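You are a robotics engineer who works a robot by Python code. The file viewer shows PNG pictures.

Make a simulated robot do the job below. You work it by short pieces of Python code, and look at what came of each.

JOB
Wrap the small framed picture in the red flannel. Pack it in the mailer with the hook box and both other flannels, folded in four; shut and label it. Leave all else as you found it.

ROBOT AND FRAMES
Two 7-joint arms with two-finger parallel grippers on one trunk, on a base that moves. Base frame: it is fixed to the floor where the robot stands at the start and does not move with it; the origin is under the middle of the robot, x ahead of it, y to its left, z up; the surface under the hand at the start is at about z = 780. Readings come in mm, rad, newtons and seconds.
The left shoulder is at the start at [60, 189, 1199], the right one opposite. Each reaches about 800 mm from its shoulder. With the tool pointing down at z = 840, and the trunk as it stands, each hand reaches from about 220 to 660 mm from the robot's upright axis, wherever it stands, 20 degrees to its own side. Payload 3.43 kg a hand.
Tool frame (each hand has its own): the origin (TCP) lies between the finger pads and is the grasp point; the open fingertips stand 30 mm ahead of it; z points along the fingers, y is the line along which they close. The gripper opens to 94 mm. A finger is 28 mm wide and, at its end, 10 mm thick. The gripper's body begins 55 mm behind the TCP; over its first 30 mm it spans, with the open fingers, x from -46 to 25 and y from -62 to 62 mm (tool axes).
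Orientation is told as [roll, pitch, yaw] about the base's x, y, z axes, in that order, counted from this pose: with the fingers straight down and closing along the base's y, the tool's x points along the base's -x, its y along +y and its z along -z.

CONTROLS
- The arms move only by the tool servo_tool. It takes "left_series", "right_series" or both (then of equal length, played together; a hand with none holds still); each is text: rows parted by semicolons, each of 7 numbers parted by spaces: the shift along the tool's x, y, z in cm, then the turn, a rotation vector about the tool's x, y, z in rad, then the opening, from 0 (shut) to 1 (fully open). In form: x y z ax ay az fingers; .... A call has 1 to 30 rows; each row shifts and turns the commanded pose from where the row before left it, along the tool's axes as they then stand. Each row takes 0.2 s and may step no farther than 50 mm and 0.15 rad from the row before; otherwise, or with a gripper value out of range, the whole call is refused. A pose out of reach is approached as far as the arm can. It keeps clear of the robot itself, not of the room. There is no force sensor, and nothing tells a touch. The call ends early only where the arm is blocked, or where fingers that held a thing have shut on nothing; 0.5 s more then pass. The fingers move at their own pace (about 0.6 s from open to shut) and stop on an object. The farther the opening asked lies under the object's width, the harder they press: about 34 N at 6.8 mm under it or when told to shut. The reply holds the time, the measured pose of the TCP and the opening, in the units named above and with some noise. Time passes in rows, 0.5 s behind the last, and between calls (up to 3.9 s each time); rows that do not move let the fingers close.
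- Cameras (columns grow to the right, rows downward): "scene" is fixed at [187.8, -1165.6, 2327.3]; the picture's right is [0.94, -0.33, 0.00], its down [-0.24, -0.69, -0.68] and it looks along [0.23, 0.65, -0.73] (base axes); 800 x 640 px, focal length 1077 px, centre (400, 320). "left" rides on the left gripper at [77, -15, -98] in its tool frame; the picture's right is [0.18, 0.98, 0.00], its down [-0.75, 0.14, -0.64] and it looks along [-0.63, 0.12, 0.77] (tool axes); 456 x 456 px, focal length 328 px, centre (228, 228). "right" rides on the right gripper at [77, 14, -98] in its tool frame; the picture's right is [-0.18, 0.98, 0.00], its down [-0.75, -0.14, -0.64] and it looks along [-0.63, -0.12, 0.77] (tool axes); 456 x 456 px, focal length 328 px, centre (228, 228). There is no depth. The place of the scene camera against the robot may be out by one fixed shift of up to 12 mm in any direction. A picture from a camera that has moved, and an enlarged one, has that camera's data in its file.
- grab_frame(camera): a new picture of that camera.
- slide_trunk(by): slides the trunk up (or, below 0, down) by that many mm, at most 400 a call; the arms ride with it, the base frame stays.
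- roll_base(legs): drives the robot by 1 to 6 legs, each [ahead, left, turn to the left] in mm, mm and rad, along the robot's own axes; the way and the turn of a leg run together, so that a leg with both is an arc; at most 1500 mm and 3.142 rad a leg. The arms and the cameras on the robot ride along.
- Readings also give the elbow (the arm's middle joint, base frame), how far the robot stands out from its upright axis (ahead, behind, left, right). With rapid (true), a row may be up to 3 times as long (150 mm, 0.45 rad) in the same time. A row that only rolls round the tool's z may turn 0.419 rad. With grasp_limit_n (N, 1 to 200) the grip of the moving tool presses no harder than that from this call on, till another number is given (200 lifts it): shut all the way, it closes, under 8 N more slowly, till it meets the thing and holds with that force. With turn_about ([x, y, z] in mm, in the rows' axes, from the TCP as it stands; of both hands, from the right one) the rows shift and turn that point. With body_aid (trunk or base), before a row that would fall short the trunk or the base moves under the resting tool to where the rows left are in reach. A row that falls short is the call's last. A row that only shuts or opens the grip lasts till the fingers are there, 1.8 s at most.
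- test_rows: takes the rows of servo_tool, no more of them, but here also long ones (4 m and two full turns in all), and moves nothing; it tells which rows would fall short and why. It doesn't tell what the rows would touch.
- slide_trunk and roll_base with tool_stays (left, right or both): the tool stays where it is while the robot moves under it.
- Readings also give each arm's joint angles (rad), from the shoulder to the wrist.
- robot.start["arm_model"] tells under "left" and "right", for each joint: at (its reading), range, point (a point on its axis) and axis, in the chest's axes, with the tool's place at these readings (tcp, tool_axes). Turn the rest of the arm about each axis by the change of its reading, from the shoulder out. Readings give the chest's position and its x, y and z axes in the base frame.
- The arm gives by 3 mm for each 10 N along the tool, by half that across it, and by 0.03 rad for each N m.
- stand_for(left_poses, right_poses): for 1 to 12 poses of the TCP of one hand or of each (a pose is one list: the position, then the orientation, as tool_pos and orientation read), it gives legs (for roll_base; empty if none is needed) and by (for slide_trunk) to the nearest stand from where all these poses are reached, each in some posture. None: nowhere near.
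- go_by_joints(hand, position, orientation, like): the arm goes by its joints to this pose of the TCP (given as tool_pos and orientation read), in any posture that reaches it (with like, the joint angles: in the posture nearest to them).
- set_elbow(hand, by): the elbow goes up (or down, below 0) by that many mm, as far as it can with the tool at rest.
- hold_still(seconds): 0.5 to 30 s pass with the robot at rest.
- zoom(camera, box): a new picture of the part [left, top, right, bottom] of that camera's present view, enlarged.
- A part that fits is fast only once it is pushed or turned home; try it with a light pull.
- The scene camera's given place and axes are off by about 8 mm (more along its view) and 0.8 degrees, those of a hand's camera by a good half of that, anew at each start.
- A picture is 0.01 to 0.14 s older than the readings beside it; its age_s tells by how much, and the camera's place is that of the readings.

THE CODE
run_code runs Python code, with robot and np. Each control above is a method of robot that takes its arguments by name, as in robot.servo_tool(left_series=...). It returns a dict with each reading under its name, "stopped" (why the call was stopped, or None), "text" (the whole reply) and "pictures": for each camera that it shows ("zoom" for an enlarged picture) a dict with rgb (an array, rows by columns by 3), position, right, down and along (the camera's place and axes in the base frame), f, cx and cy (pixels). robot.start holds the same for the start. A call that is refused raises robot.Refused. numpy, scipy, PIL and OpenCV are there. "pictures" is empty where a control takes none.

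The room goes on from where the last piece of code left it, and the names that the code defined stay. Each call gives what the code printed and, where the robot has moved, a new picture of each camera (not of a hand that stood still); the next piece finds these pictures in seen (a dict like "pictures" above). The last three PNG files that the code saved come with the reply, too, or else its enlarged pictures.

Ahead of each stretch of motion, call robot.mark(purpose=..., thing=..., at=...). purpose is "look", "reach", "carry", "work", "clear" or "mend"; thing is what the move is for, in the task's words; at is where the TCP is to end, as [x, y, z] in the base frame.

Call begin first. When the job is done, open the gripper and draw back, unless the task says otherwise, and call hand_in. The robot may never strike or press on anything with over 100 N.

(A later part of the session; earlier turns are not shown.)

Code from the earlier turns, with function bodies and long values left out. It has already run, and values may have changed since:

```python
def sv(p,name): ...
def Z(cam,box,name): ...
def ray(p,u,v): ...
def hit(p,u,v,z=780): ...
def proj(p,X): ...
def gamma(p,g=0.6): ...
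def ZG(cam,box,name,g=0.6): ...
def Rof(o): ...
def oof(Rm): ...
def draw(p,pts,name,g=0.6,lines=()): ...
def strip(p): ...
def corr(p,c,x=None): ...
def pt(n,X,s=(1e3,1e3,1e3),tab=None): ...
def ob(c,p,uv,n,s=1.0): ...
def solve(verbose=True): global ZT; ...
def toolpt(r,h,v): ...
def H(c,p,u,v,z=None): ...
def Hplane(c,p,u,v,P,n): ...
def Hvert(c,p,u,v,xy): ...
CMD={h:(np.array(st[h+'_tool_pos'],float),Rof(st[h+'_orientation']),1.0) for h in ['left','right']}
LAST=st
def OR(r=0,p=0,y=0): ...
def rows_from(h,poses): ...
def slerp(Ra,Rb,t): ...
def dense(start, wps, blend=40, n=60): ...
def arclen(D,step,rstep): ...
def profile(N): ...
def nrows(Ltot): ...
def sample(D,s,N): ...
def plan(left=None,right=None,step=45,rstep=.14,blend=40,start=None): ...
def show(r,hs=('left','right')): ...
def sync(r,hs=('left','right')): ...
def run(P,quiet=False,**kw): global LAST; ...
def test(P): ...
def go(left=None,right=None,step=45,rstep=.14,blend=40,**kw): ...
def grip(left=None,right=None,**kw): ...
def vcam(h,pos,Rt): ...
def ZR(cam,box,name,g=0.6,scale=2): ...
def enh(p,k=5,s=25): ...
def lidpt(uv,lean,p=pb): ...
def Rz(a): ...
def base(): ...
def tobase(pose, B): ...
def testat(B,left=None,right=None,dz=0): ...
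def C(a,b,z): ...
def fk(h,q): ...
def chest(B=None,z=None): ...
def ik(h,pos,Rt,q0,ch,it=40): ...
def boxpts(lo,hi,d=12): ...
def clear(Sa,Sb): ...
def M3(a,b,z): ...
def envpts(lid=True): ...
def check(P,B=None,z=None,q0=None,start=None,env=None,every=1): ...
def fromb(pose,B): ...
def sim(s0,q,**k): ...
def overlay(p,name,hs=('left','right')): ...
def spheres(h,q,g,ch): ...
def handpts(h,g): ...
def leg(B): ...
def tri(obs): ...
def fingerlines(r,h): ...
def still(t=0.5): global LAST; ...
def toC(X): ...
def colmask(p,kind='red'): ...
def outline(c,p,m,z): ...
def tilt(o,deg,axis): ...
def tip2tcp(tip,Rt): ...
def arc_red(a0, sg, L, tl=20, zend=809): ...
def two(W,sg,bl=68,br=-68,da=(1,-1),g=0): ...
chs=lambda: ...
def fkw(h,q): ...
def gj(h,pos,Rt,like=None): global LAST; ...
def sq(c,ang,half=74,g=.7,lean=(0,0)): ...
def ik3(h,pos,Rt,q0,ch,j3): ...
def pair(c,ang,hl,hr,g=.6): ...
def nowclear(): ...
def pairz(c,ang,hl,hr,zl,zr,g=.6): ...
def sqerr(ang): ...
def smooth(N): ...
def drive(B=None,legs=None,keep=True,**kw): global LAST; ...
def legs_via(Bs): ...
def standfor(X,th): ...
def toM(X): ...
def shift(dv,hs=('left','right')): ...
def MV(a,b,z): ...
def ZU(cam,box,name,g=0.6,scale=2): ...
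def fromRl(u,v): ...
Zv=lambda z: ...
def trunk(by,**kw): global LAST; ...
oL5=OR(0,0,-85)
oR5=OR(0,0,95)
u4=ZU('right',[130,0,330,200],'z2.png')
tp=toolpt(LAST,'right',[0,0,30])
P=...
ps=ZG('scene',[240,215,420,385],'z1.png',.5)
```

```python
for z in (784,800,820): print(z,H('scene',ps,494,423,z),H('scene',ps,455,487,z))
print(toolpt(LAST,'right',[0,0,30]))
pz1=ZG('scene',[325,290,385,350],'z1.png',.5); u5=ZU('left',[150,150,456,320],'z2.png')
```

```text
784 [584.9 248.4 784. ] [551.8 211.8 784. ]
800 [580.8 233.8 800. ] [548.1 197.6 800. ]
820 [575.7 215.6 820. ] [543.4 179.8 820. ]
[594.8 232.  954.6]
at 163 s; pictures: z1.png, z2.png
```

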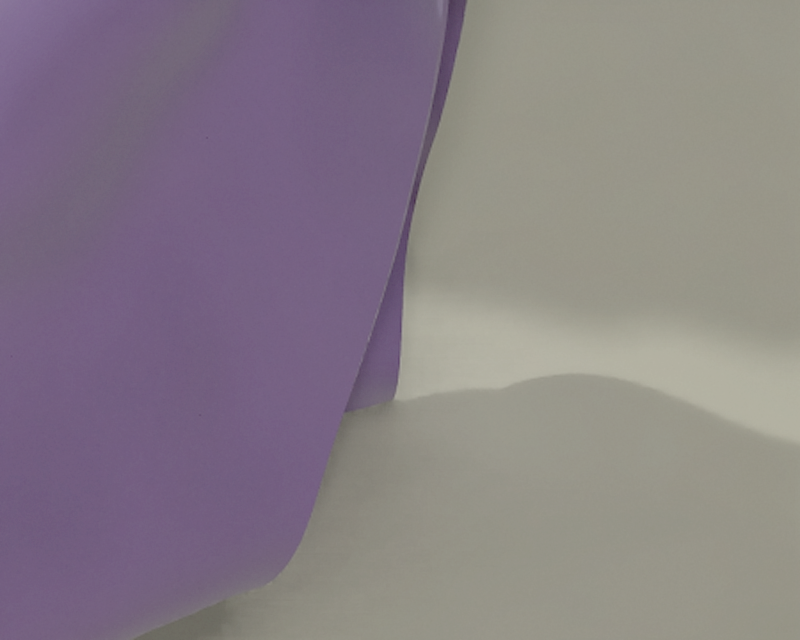

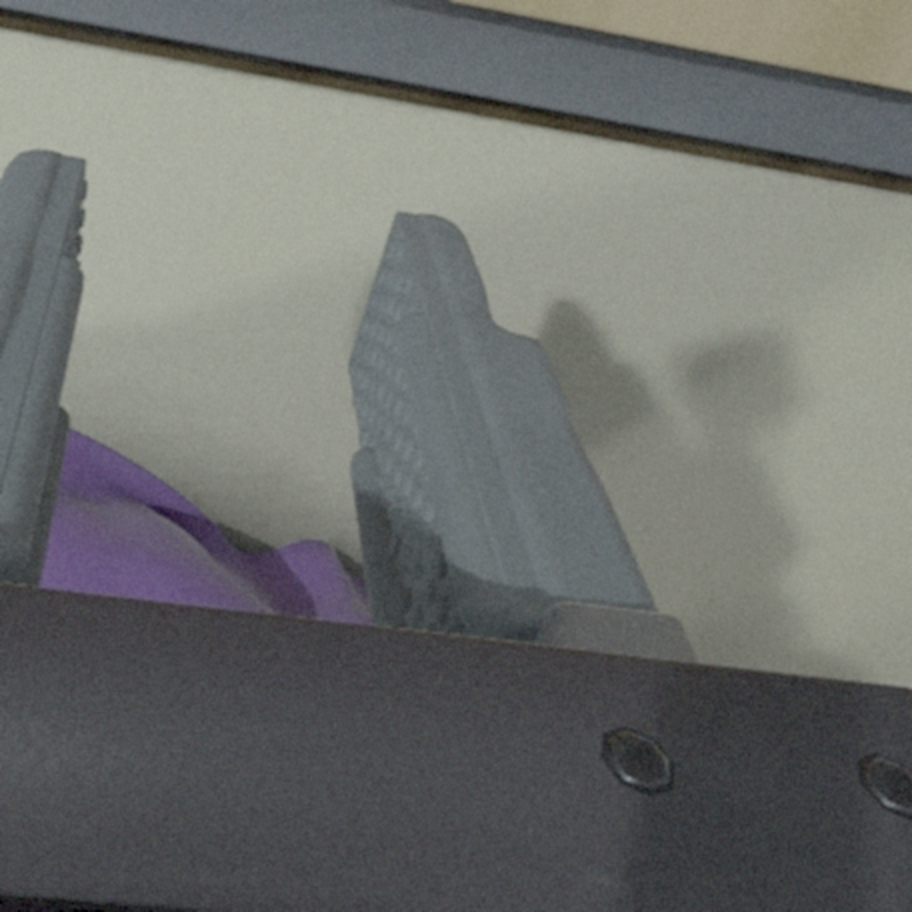

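```python
P=plan(right=[([585,175,975],oR5,0),([555,120,935],oR5,0),([530,90,895],oR5,0)],left=[([575,350,935],oL5,.45)],step=24,blend=30); check(P); test(P)
r=run(P)
ps=ZG('scene',[240,235,420,405],'z1.png',.5); u5=ZU('left',[60,20,400,320],'z2.png')
```

```text
10 rows {'arms': (149, 0, 'body', 'body'), 'envleft': (322, 9, 'body', 'lid'), 'lowleft': (990, 9, 'body'), 'envright': (41, 6, 'cam', 'lid'), 'lowright': (950, 9, 'body')}
10 rows: every row is in reach
left [575.7 351.9 936.4] [ -0.4  -0.3 -85.2] w 42.6 err [0.7 1.9 1.4] j [-0.18, 0.72, 0.78, 1.02, 0.01, 0.63, -1.4]
right [530.   90.2 895.9] [ 0.2  0.1 95. ] w 2.2 err [0.  0.2 0.9] j [-0.11, 0.89, 0.38, 1.65, -0.01, 0.22, -1.45]
t 166.0 stopped None base [80.7, 200.8, 0.089] chest z 1244.3
at 166 s; pictures: scene, right, left, z1.png, z2.png
```

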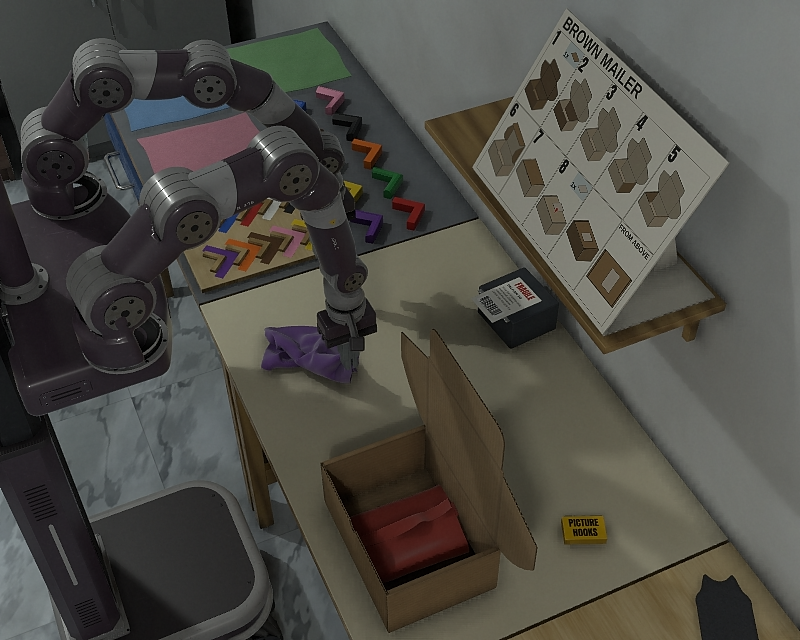

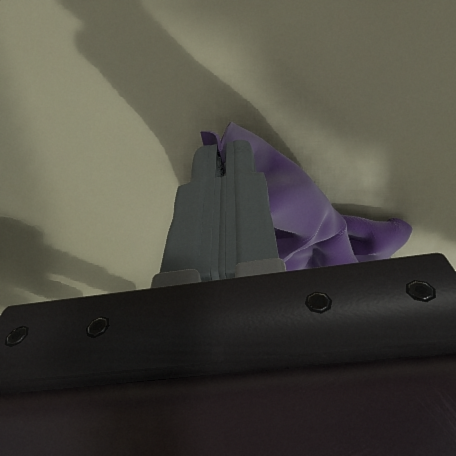

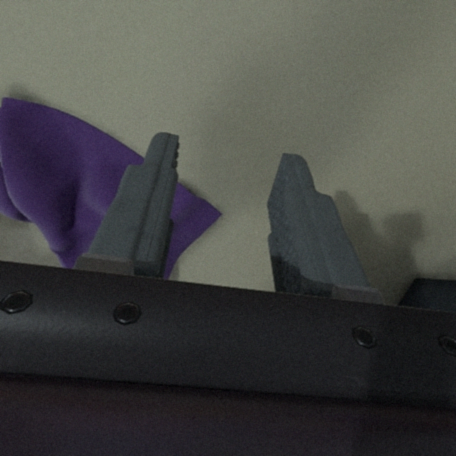

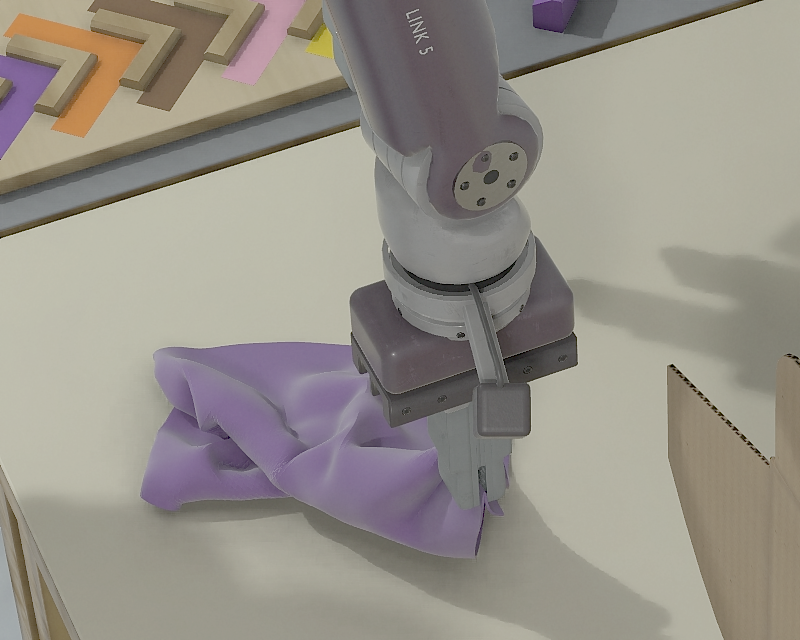

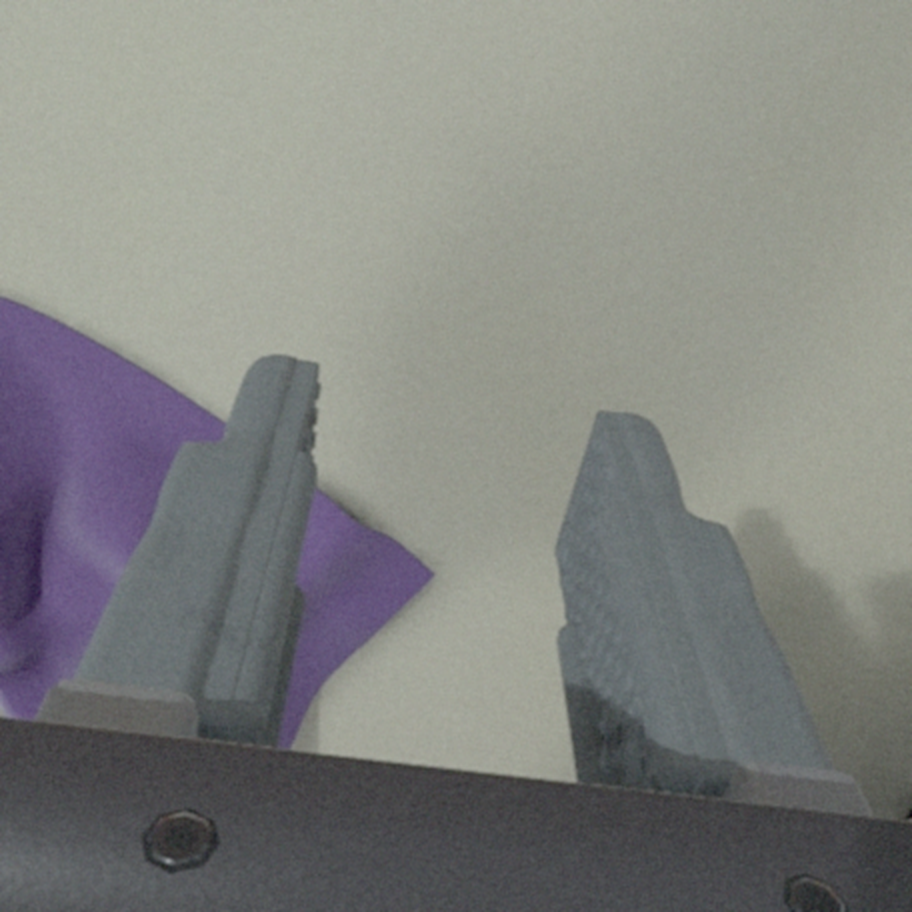

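```python
c0=H('left',u5,434,574,785); a1=H('left',u5,318,490,785); a2=H('left',u5,150,373,785); b1=H('left',u5,322,688,785)
print(c0,a1,a2,b1)
dl=(c0-a2)/np.linalg.norm(c0-a2); df=(b1-c0)/np.linalg.norm(b1-c0); print(np.degrees(np.arctan2(dl[1],dl[0])),np.degrees(np.arctan2(df[1],df[0])))
```

```text
[600.8 237.7 785. ] [554.8 261.5 785. ] [498.7 289.  785. ] [572.2 169.8 785. ]
-26.63668593881339 -112.86832447071674
at 166 s; pictures: none, as the robot has not moved
```

```python
pA=c0-26*dl+15*df; pA[2]=0; oA=OR(0,0,-115)
robot.mark(purpose='reach',thing='purple flannel',at=(pA+Zv(814)).tolist())
P=plan(left=[(pA+Zv(875)+[0,15,0],oA,.43),(pA+Zv(840),oA,.43)],step=35,blend=30); check(P); test(P)
r=run(P); u5=ZU('left',[100,20,360,280],'z2.png')
```

```text
7 rows {'arms': (52, 6, 'body', 'body'), 'envleft': (203, 6, 'wrist', 'lid'), 'lowleft': (895, 6, 'body')}
7 rows: every row is in reach
left [570.8 236.  841.4] [  -0.2   -0.3 -115.2] w 42.6 err [-1.   0.4  1.4] j [-0.43, 1.1, 0.67, 0.78, 0.01, 0.6, -1.68]
t 167.8 stopped None base [80.7, 200.8, 0.089] chest z 1244.4
at 168 s; pictures: scene, left, z2.png
```

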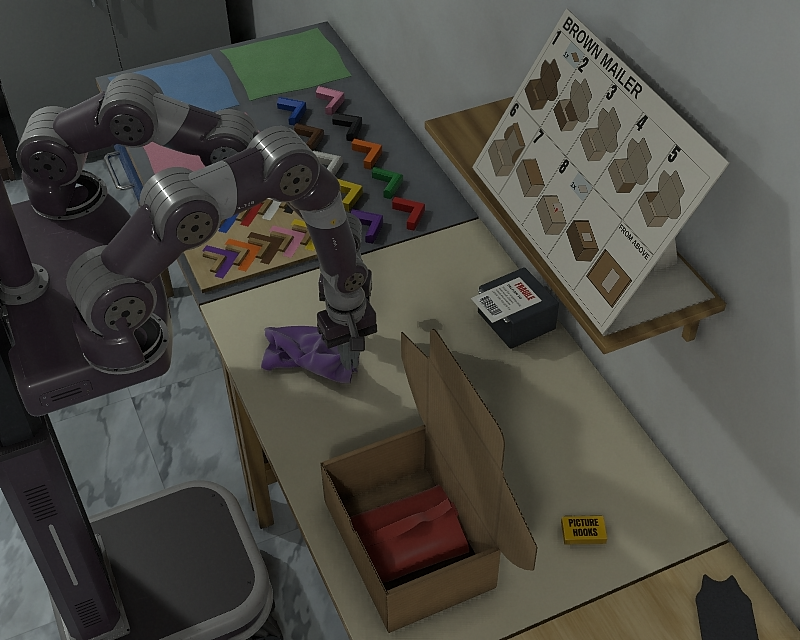

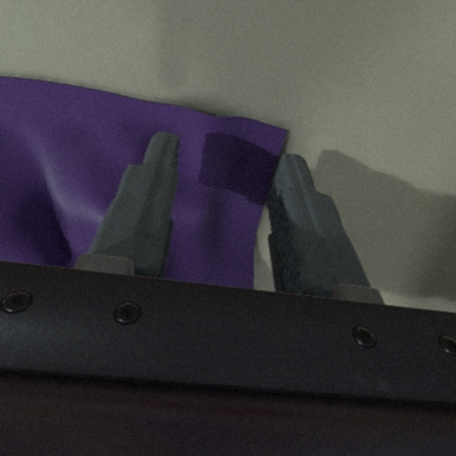

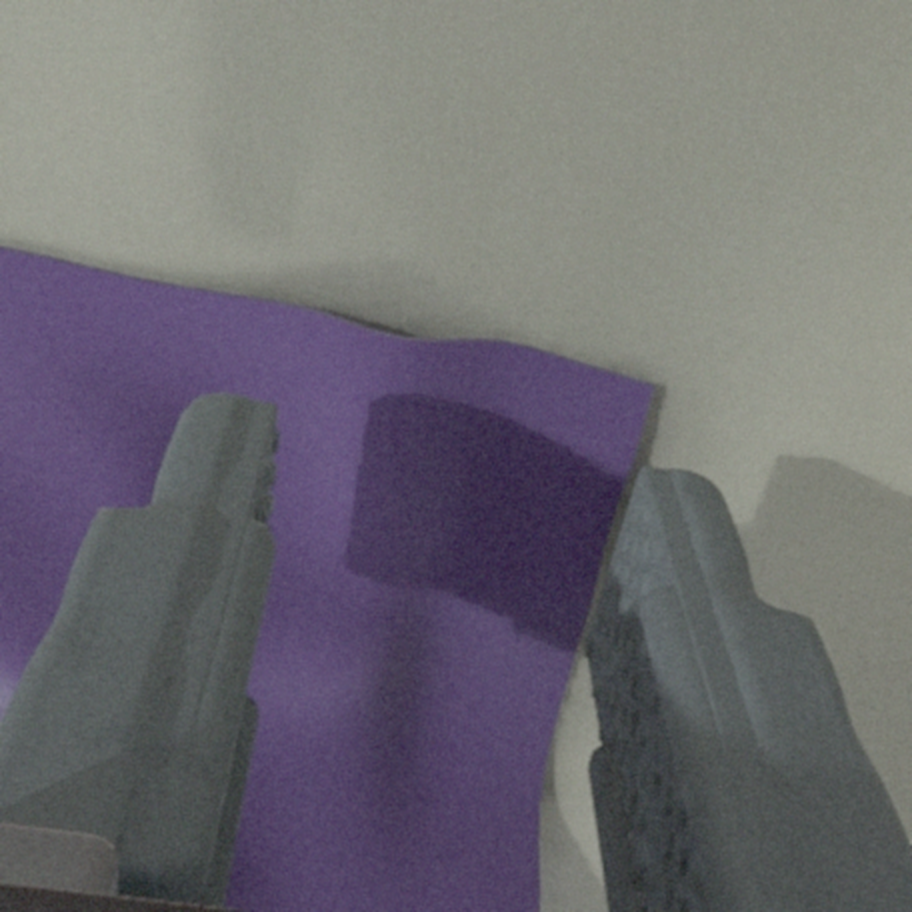

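```python
def intool(h,X): return Rof(LAST[h+'_orientation']).T@(np.array(X)-np.array(LAST[h+'_tool_pos']))
ct=intool('left',H('left',u5,652,385,787)); print(ct,intool('left',H('left',u5,580,650,787)))
pA2=CMD['left'][0]+oA@np.array([ct[0]-16,ct[1]-27,0]); pA2[2]=0; print(pA2-pA)
def pinch(h,p,Rt,zc,g,z0=None):
    z0=CMD[h][0][2]
    return [(p+Zv(zc+(z0-zc)*t),Rt,g) for t in (.55,.2,0,0,0)]+[(p+Zv(zc),Rt,0)]
r=run({'left':pinch('left',pA2,oA,810.5,.43)}); u5=ZU('left',[100,20,360,280],'z2.png')
```

```text
[15.5 27.4 54.2] [-30.3  29.1  54.5]
[ 0.1 -0.6  0. ]
left [571.7 235.3 815.1] [  -0.3   -0.2 -115.2] w 2.7 err [-0.2  0.3  4.6] j [-0.43, 1.21, 0.62, 0.71, 0.0, 0.6, -1.68]
t 173.9 stopped None base [80.7, 200.8, 0.089] chest z 1244.4
at 174 s; pictures: scene, left, z2.png
```

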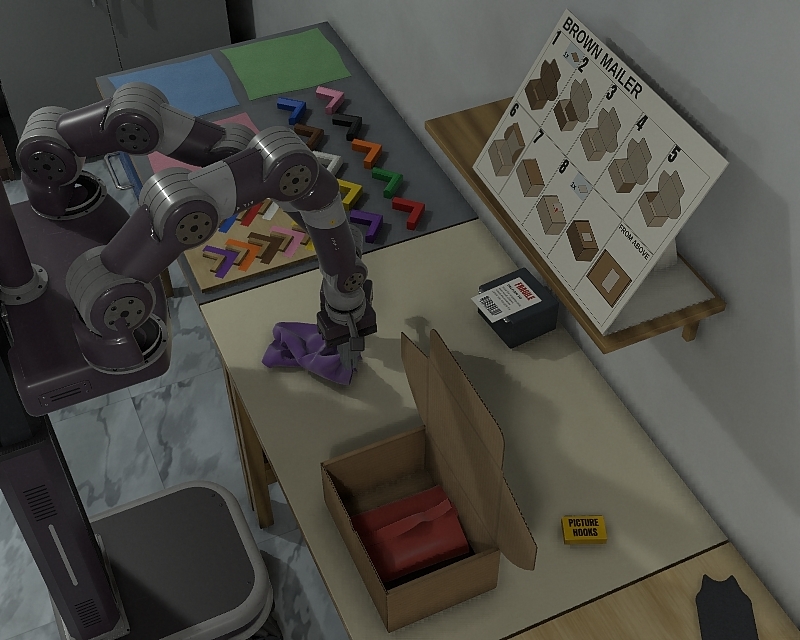

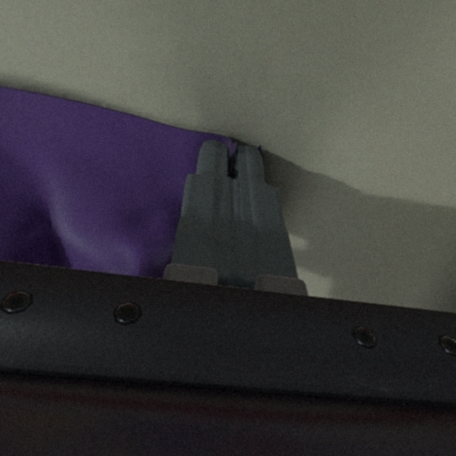

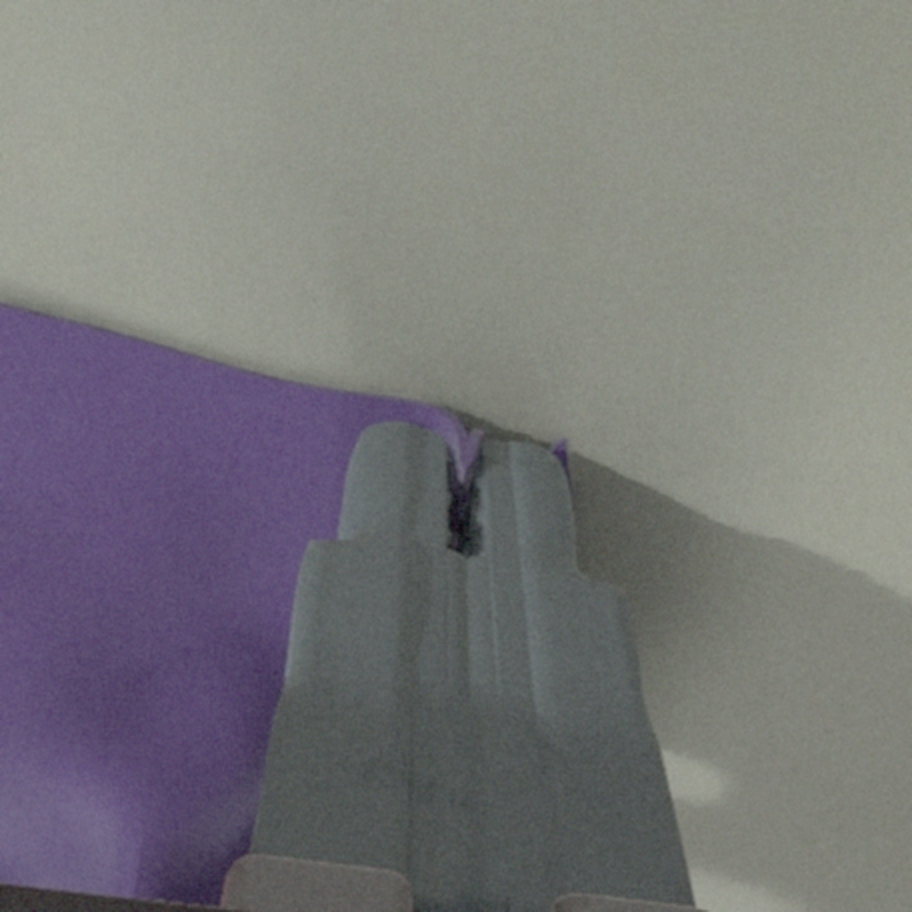

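```python
def hp(c,w,z,g=0,ang=5.0,dzl=0):
    d=Rz(np.radians(ang))[:,1]; c=np.array([c[0],c[1],z],float)
    return (c+d*w/2+Zv(dzl),OR(0,0,ang-90),g),(c-d*w/2,OR(0,0,ang+90),g)
l1,r1=hp((535,190),165,960); l2,r2=hp((525,215),188,1130)
robot.mark(purpose='work',thing='purple flannel',at=l2[0].tolist())
P=plan(left=[(pA2+Zv(850),oA,0),l1,l2],right=[([530,95,915],oR5,0),r1,r2],step=35,blend=30); check(P); test(P)
r=run(P)
ps=ZG('scene',[240,190,420,385],'z1.png',.5)
```

```text
12 rows {'arms': (46, 1, 'wrist', 'body'), 'envleft': (202, 0, 'wrist', 'lid'), 'lowleft': (883, 0, 'body'), 'envright': (46, 2, 'cam', 'lid'), 'lowright': (962, 0, 'body')}
12 rows: every row is in reach
left [ 518.5  311.5 1132.2] [ -0.3  -0.3 -85.6] w 2.7 err [1.7 2.9 2.2] j [-0.29, 0.16, 0.7, 1.39, 0.01, 0.9, -1.3]
right [ 534.   121.4 1130.2] [ 0.2  0.1 95. ] w 2.2 err [0.8 0.  0.2] j [-0.18, 0.4, 0.18, 1.8, -0.0, 0.78, -1.39]
t 176.8 stopped None base [80.7, 200.8, 0.089] chest z 1244.4
at 177 s; pictures: scene, right, left, z1.png
```

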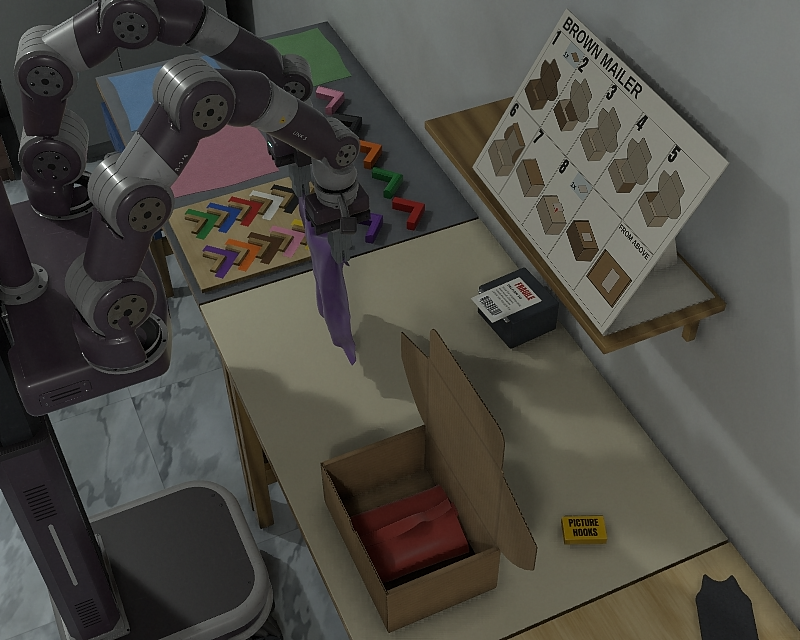

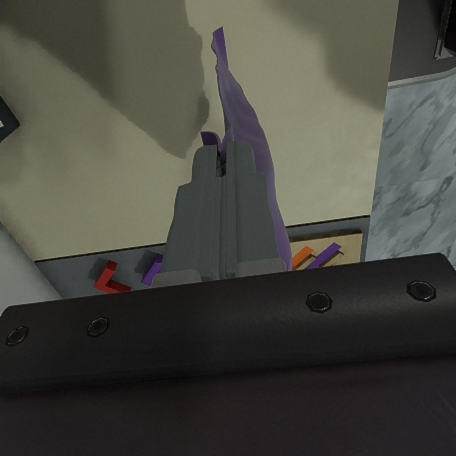

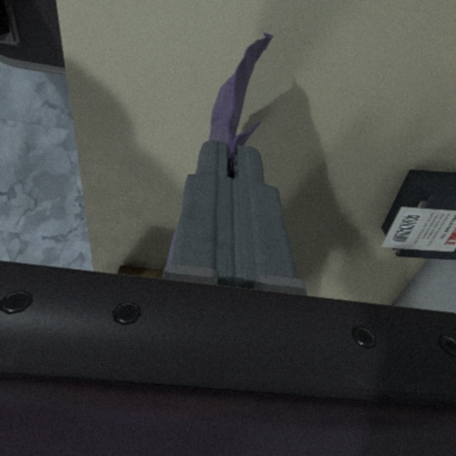

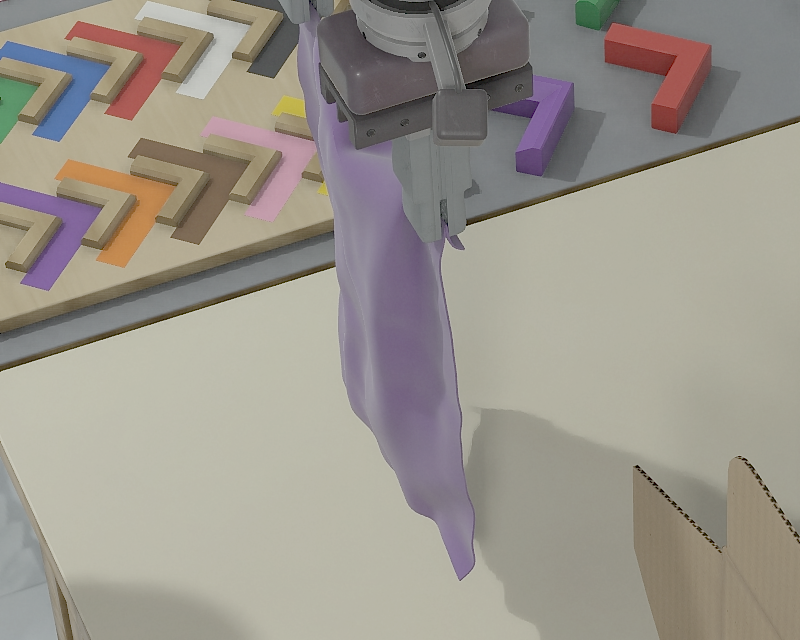

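```python
Rn=seen['right'];Ln=seen['left']
NR,e=tri([('scene',ps,(461,580)),('right',Rn,(221.5,27))]); print(NR,e)
for z in (NR[2]-10,NR[2],NR[2]+10): 
    X=H('left',Ln,268,34,z); print(X,np.linalg.norm(X-NR),proj(corr(ps,'scene'),X))
print(toolpt(LAST,'left',[0,0,30]),toolpt(LAST,'right',[0,0,30]))
ZU('left',[170,10,330,170],'z2.png');ZU('right',[150,10,330,290],'z3.png'); ZG('scene',[285,180,365,290],'z1.png',.5)
```

```text
[533.4 105.6 839.1] [4.7, 4.7]
[557.  330.7 829.1] 226.50377257569136 [394.1 318.7]
[555.6 332.1 839.1] 227.51490720986607 [390.3 306. ]
[554.2 333.4 849.1] 228.975636518218 [386.5 293.2]
[ 518.4  311.3 1102.2] [ 533.9  121.3 1100.2]
at 180 s; pictures: z2.png, z3.png, z1.png
```

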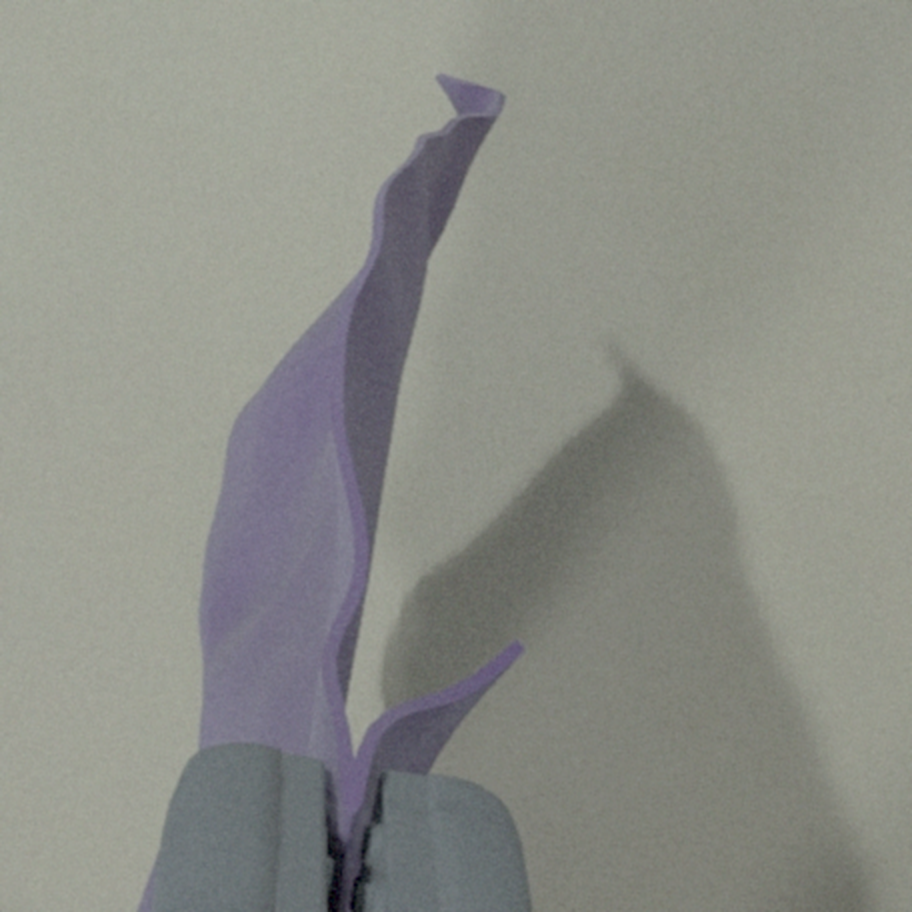

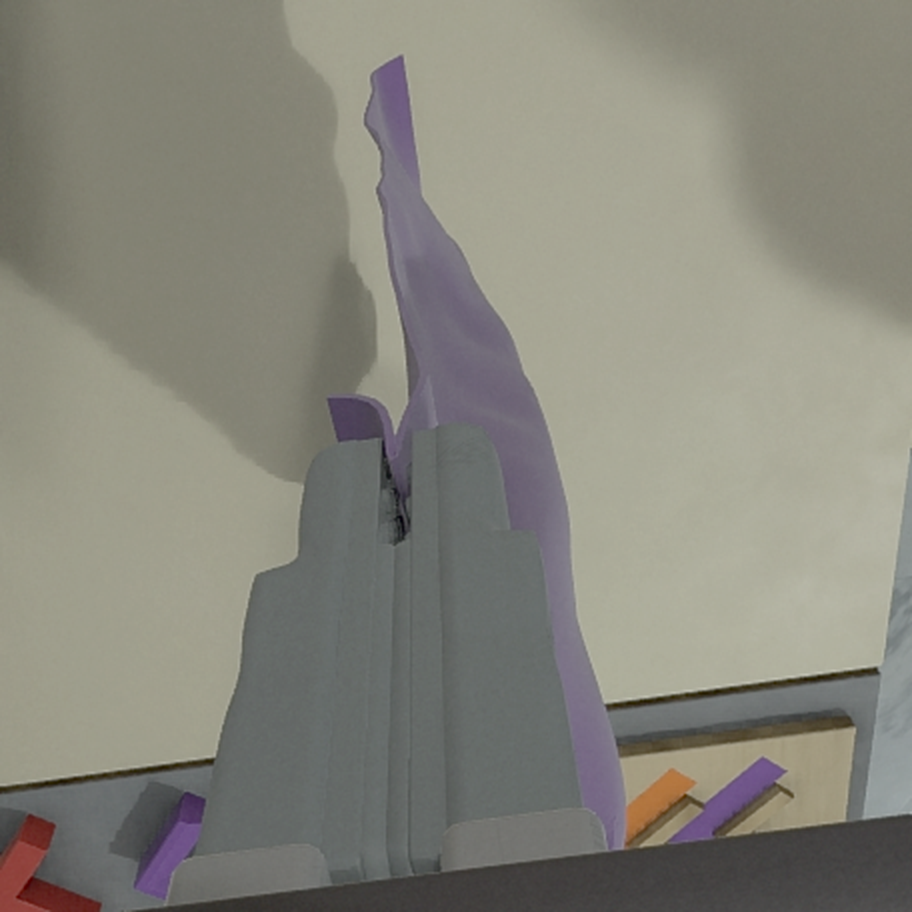

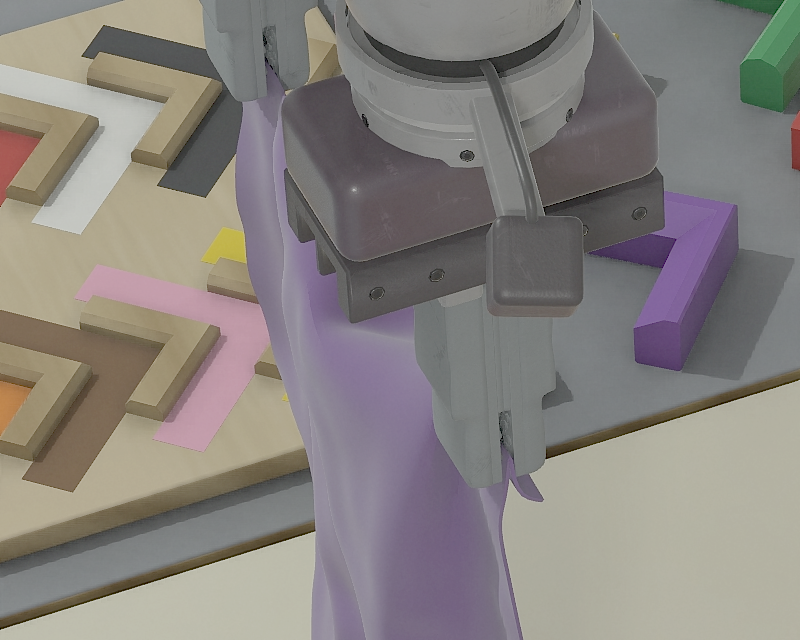

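```python
T0=np.array([480,232,0.]); tx=Rz(np.radians(5))[:,0]; ty=Rz(np.radians(5))[:,1]
def T(a,b,z): return T0+a*tx+b*ty+Zv(z)
def toT(X): d=np.array(X)-T0; return np.array([d@tx,d@ty,X[2]])
def hp2(a,hgt,w=200,b=0,tl=0,g=0):
    Rl_=tilt(oL5,-tl,ty);Rr_=tilt(oR5,-tl,ty)
    return (tip2tcp(T(a-1,b+w/2-2,783+hgt),Rl_),Rl_,g),(tip2tcp(T(a,b-w/2,784+hgt),Rr_),Rr_,g)
Wp=[hp2(120,290,tl=8),hp2(135,268,tl=10),hp2(70,238,tl=5),hp2(0,208),hp2(-60,170),hp2(-92,135)]
P=plan(left=[w[0] for w in Wp],right=[w[1] for w in Wp],step=26,blend=25); check(P,every=2); test(P)
```

```text
16 rows {'arms': (86, 0, 'wrist', 'wrist'), 'envleft': (314, 8, 'body', 'lid'), 'lowleft': (1003, 15, 'body'), 'envright': (108, 6, 'cam', 'lid'), 'lowright': (1004, 15, 'body')}
16 rows: every row is in reach
at 180 s; pictures: scene
```

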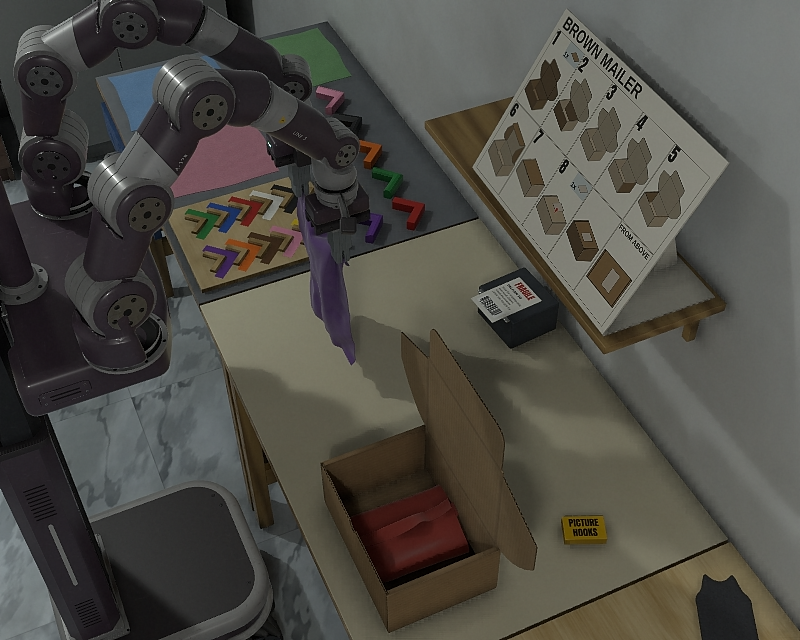

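```python
robot.mark(purpose='work',thing='purple flannel',at=Wp[-1][0][0].tolist())
r=run(P); nowclear()
ps=ZG('scene',[220,230,420,390],'z1.png',.5)
```

```text
left [378.4 323.7 950.8] [ -0.3  -0.1 -85.1] w 2.7 err [-0.4  2.2  2.8] j [-0.35, 0.17, 1.09, 1.73, 0.02, 0.15, -1.24]
right [396.1 124.8 950.2] [-0.1 -0.1 95. ] w 2.2 err [-1.   0.4  1.2] j [-0.34, 0.51, 0.58, 2.08, -0.01, -0.04, -1.22]
t 183.8 stopped None base [80.7, 200.8, 0.089] chest z 1247.1
arm clearance 97 wrist wrist
at 184 s; pictures: scene, right, left, z1.png
```

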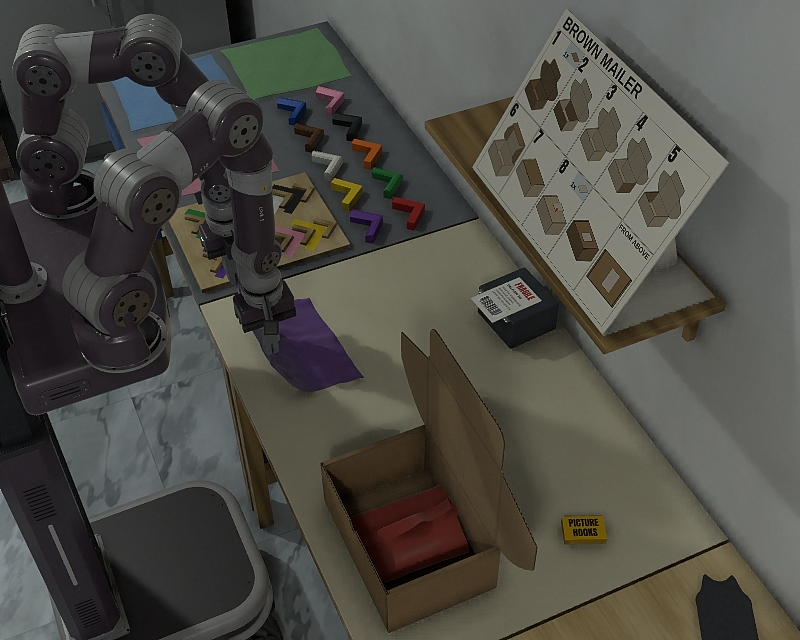

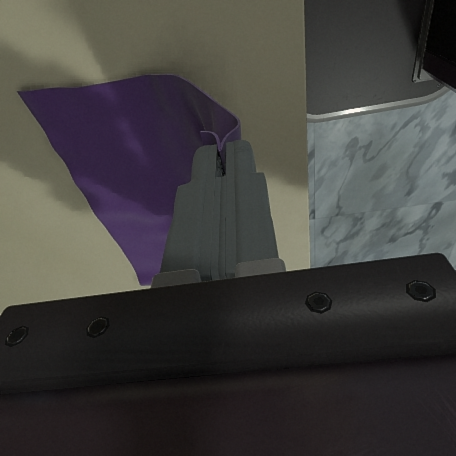

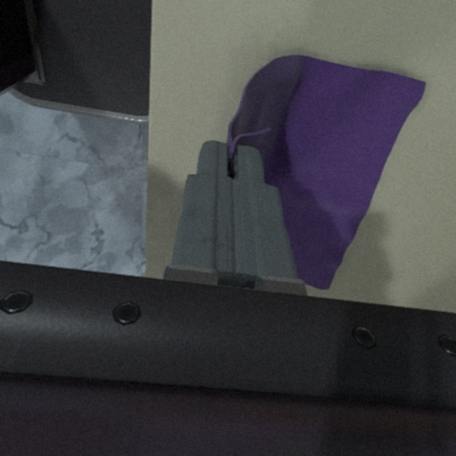

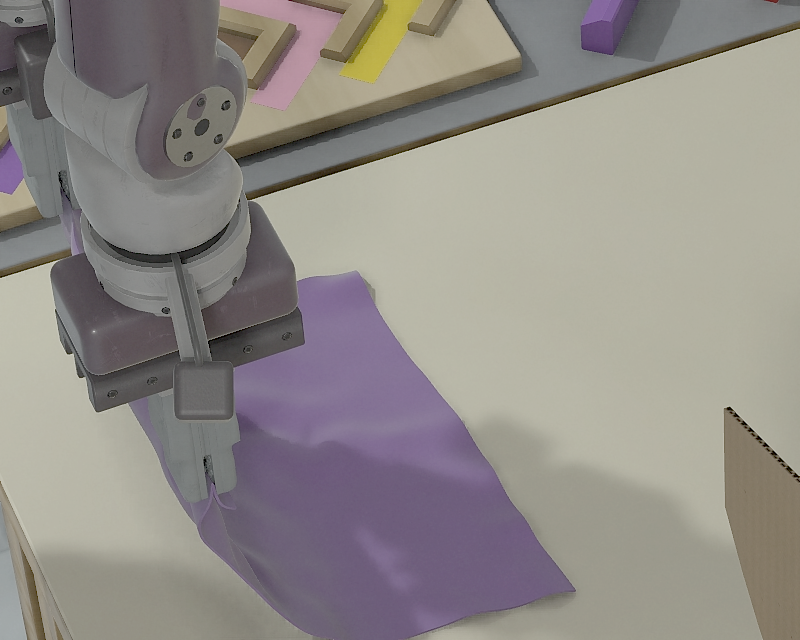

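```python
Rn=seen['right'];Ln=seen['left']
print('right',toT(H('right',Rn,18,92,785)),toT(H('right',Rn,141,284,785)),toT(H('right',Rn,150,76,785)))
print('left',toT(H('left',Ln,426,82,786)),toT(H('left',Ln,329,289,786)),toT(H('left',Ln,305,56,786)))
print('scene',toT(H('scene',ps,576,590,784)),toT(H('scene',ps,358,272,784)))
print(toT(toolpt(LAST,'left',[0,0,30])),toT(toolpt(LAST,'right',[0,0,30])))
```

```text
right [  70.2 -121.3  785. ] [ 56.3 113.6 785. ] [ -34.7 -113.7  785. ]
left [ 55.7 128.2 786. ] [  74.6 -116.2  786. ] [-40.6 128.7 786. ]
scene [  70.6 -120.7  784. ] [ 53.9 121.8 784. ]
[-93.4 100.1 920.8] [-92.9 -99.4 920.2]
at 184 s; pictures: none, as the robot has not moved
```

```python
def hp3(aL,bL,aR,bR,hgt,ang=5,g=0):
    return (T(aL,bL,813+hgt),OR(0,0,ang-90),g),(T(aR,bR,814+hgt),OR(0,0,ang+90),g)
Wp=[hp3(a-7*t,96,a+7*t,-104,h_,5+3.6*t) for a,h_,t in [(-84,118,.2),(-52,98,.5),(-18,68,.8),(6,34,1),(16,8,1)]]
P=plan(left=[w[0] for w in Wp],right=[w[1] for w in Wp],step=22,blend=20); check(P,every=2); test(P)
r=run(P)
ps=ZG('scene',[240,260,400,400],'z1.png',.5)
```

```text
10 rows {'arms': (96, 0, 'wrist', 'wrist'), 'envleft': (311, 9, 'wrist', 'lid'), 'lowleft': (876, 9, 'body'), 'envright': (81, 8, 'cam', 'lid'), 'lowright': (877, 9, 'body')}
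10 rows: every row is in reach
left [479.7 330.2 822.4] [ -0.3  -0.3 -81.7] w 2.7 err [-0.9  1.8  1.4] j [-0.26, 0.83, 0.95, 1.13, 0.03, 0.23, -1.28]
right [511.5 129.9 822.5] [ 0.2  0.1 98.3] w 2.2 err [-0.5 -0.5  0.5] j [-0.22, 1.1, 0.4, 1.52, -0.01, 0.13, -1.4]
t 186.5 stopped None base [80.7, 200.8, 0.089] chest z 1244.6
at 186 s; pictures: scene, right, left, z1.png
```

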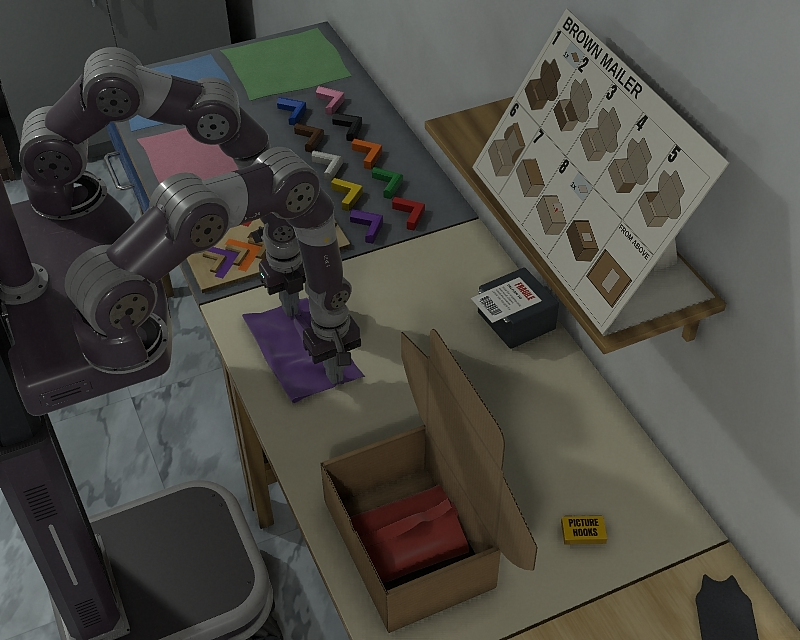

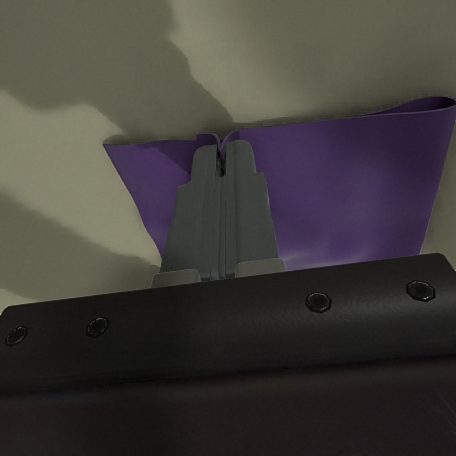

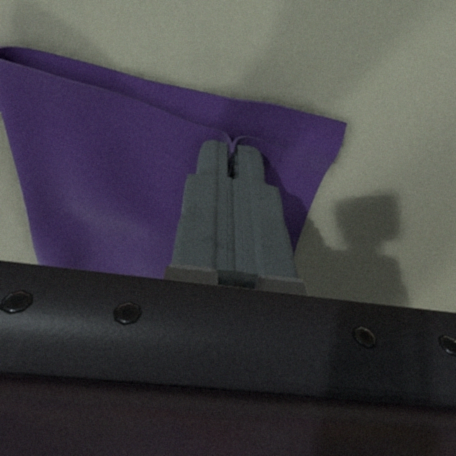

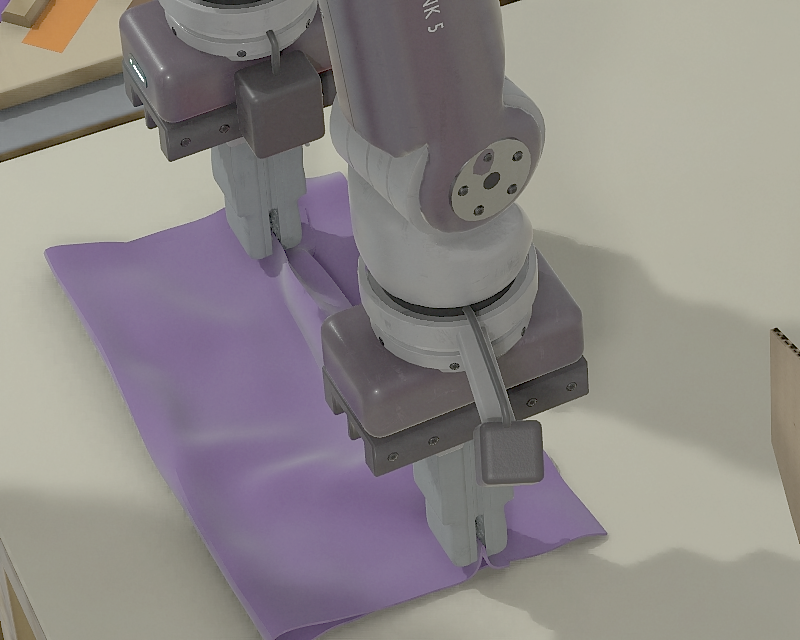

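```python
Rn=seen['right'];Ln=seen['left']
print('corners',toT(H('right',Rn,102,144,785)),toT(H('left',Ln,346,122,786)),'in tool',intool('right',H('right',Rn,102,144,785)),intool('left',H('left',Ln,346,122,786)))
seq=[(16,2,0),(16,-1,0),(21,-1,.12),(27,-1,.24),(33,-1,.36),(37,-1,.44),(37,-1,.44),(37,8,.44),(37,30,.44)]
Wp=[hp3(a-7,96,a+7,-104,h_-(0.5 if h_<0 else 0),8.6,g) for a,h_,g in seq]
robot.mark(purpose='clear',thing='purple flannel',at=Wp[-1][0][0].tolist())
r=run({'left':[w[0] for w in Wp],'right':[w[1] for w in Wp]})
ps=ZG('scene',[230,270,400,410],'z1.png',.5)
```

```text
corners [  76.5 -121.6  785. ] [ 52.3 130.6 786. ] in tool [ 20.2 -53.   37.3] [30.3 46.  36. ]
left [501.4 331.8 844.9] [ -0.4  -0.2 -81.7] w 41.4 err [-0.1  1.6  1.9] j [-0.25, 0.8, 0.91, 1.13, 0.02, 0.3, -1.28]
right [533.  131.8 844.4] [ 0.4  0.1 98.3] w 41.4 err [ 0.1 -0.4  0.4] j [-0.21, 1.07, 0.36, 1.5, -0.0, 0.22, -1.41]
t 188.8 stopped None base [80.7, 200.8, 0.089] chest z 1244.6
at 189 s; pictures: scene, right, left, z1.png
```

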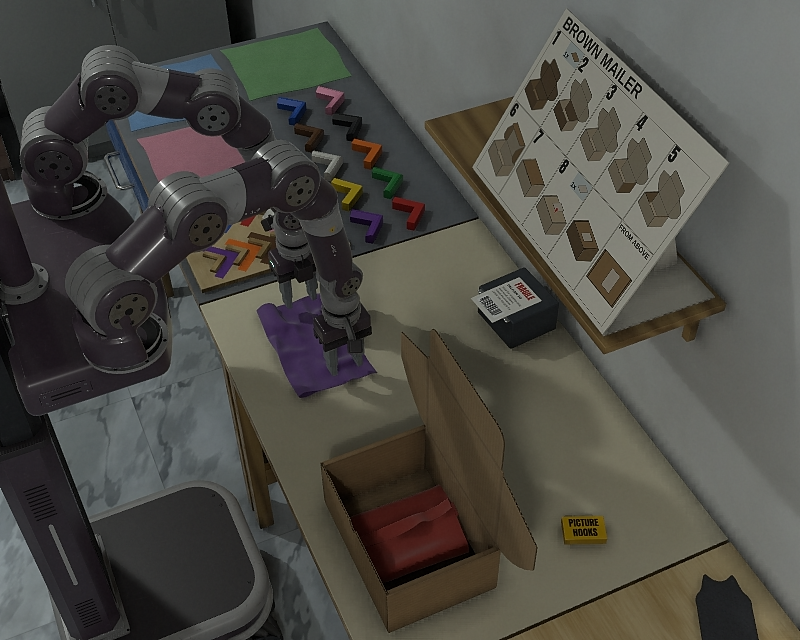

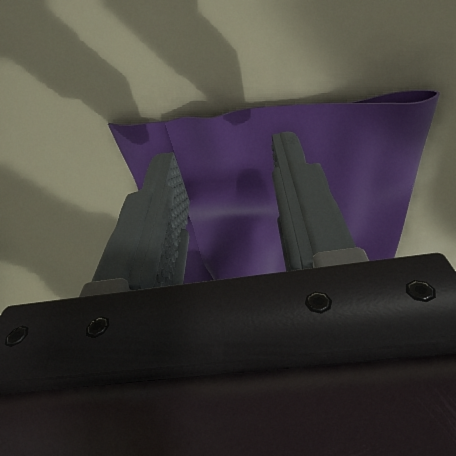

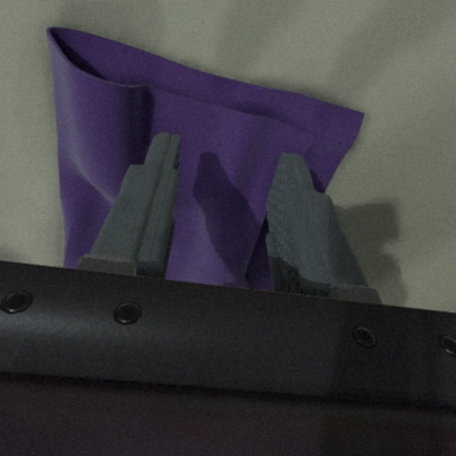

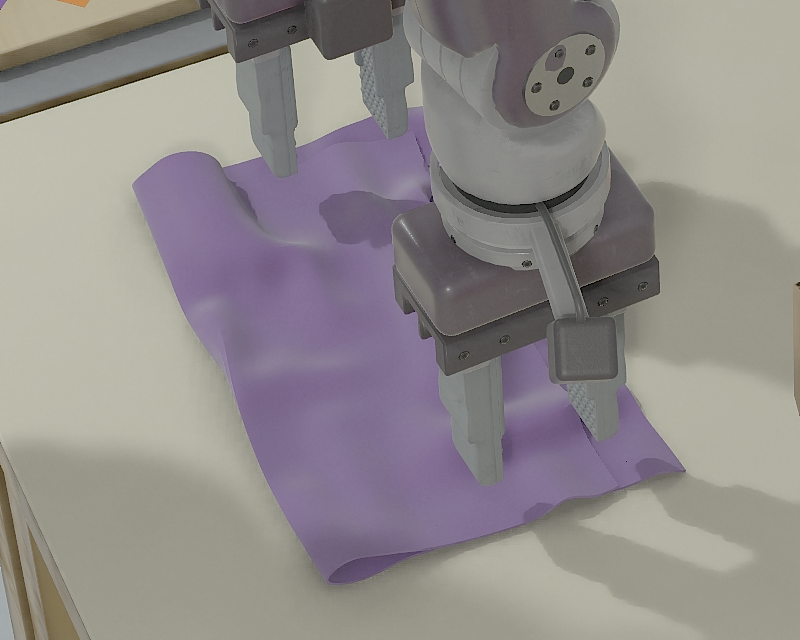

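```python
Rn=seen['right'];Ln=seen['left']
print('right bottom,top,fold',toT(H('right',Rn,108,122,785)),toT(H('right',Rn,166,120,786)),toT(H('right',Rn,439,93,790)))
print('left bottom,top,fold',toT(H('left',Ln,365,112,786)),toT(H('left',Ln,315,130,787)),toT(H('left',Ln,47,29,790)))
u4=ZU('right',[90,70,456,290],'z1.png',.5);u5=ZU('left',[30,10,390,300],'z2.png',.5)
```

```text
right bottom,top,fold [ 101.2 -123.2  785. ] [  72.4 -120.9  786. ] [ -54.6 -118.5  790. ]
left bottom,top,fold [ 90.6 130.1 786. ] [ 70.6 116.3 787. ] [-52.9 131.  790. ]
at 189 s; pictures: z1.png, z2.png
```

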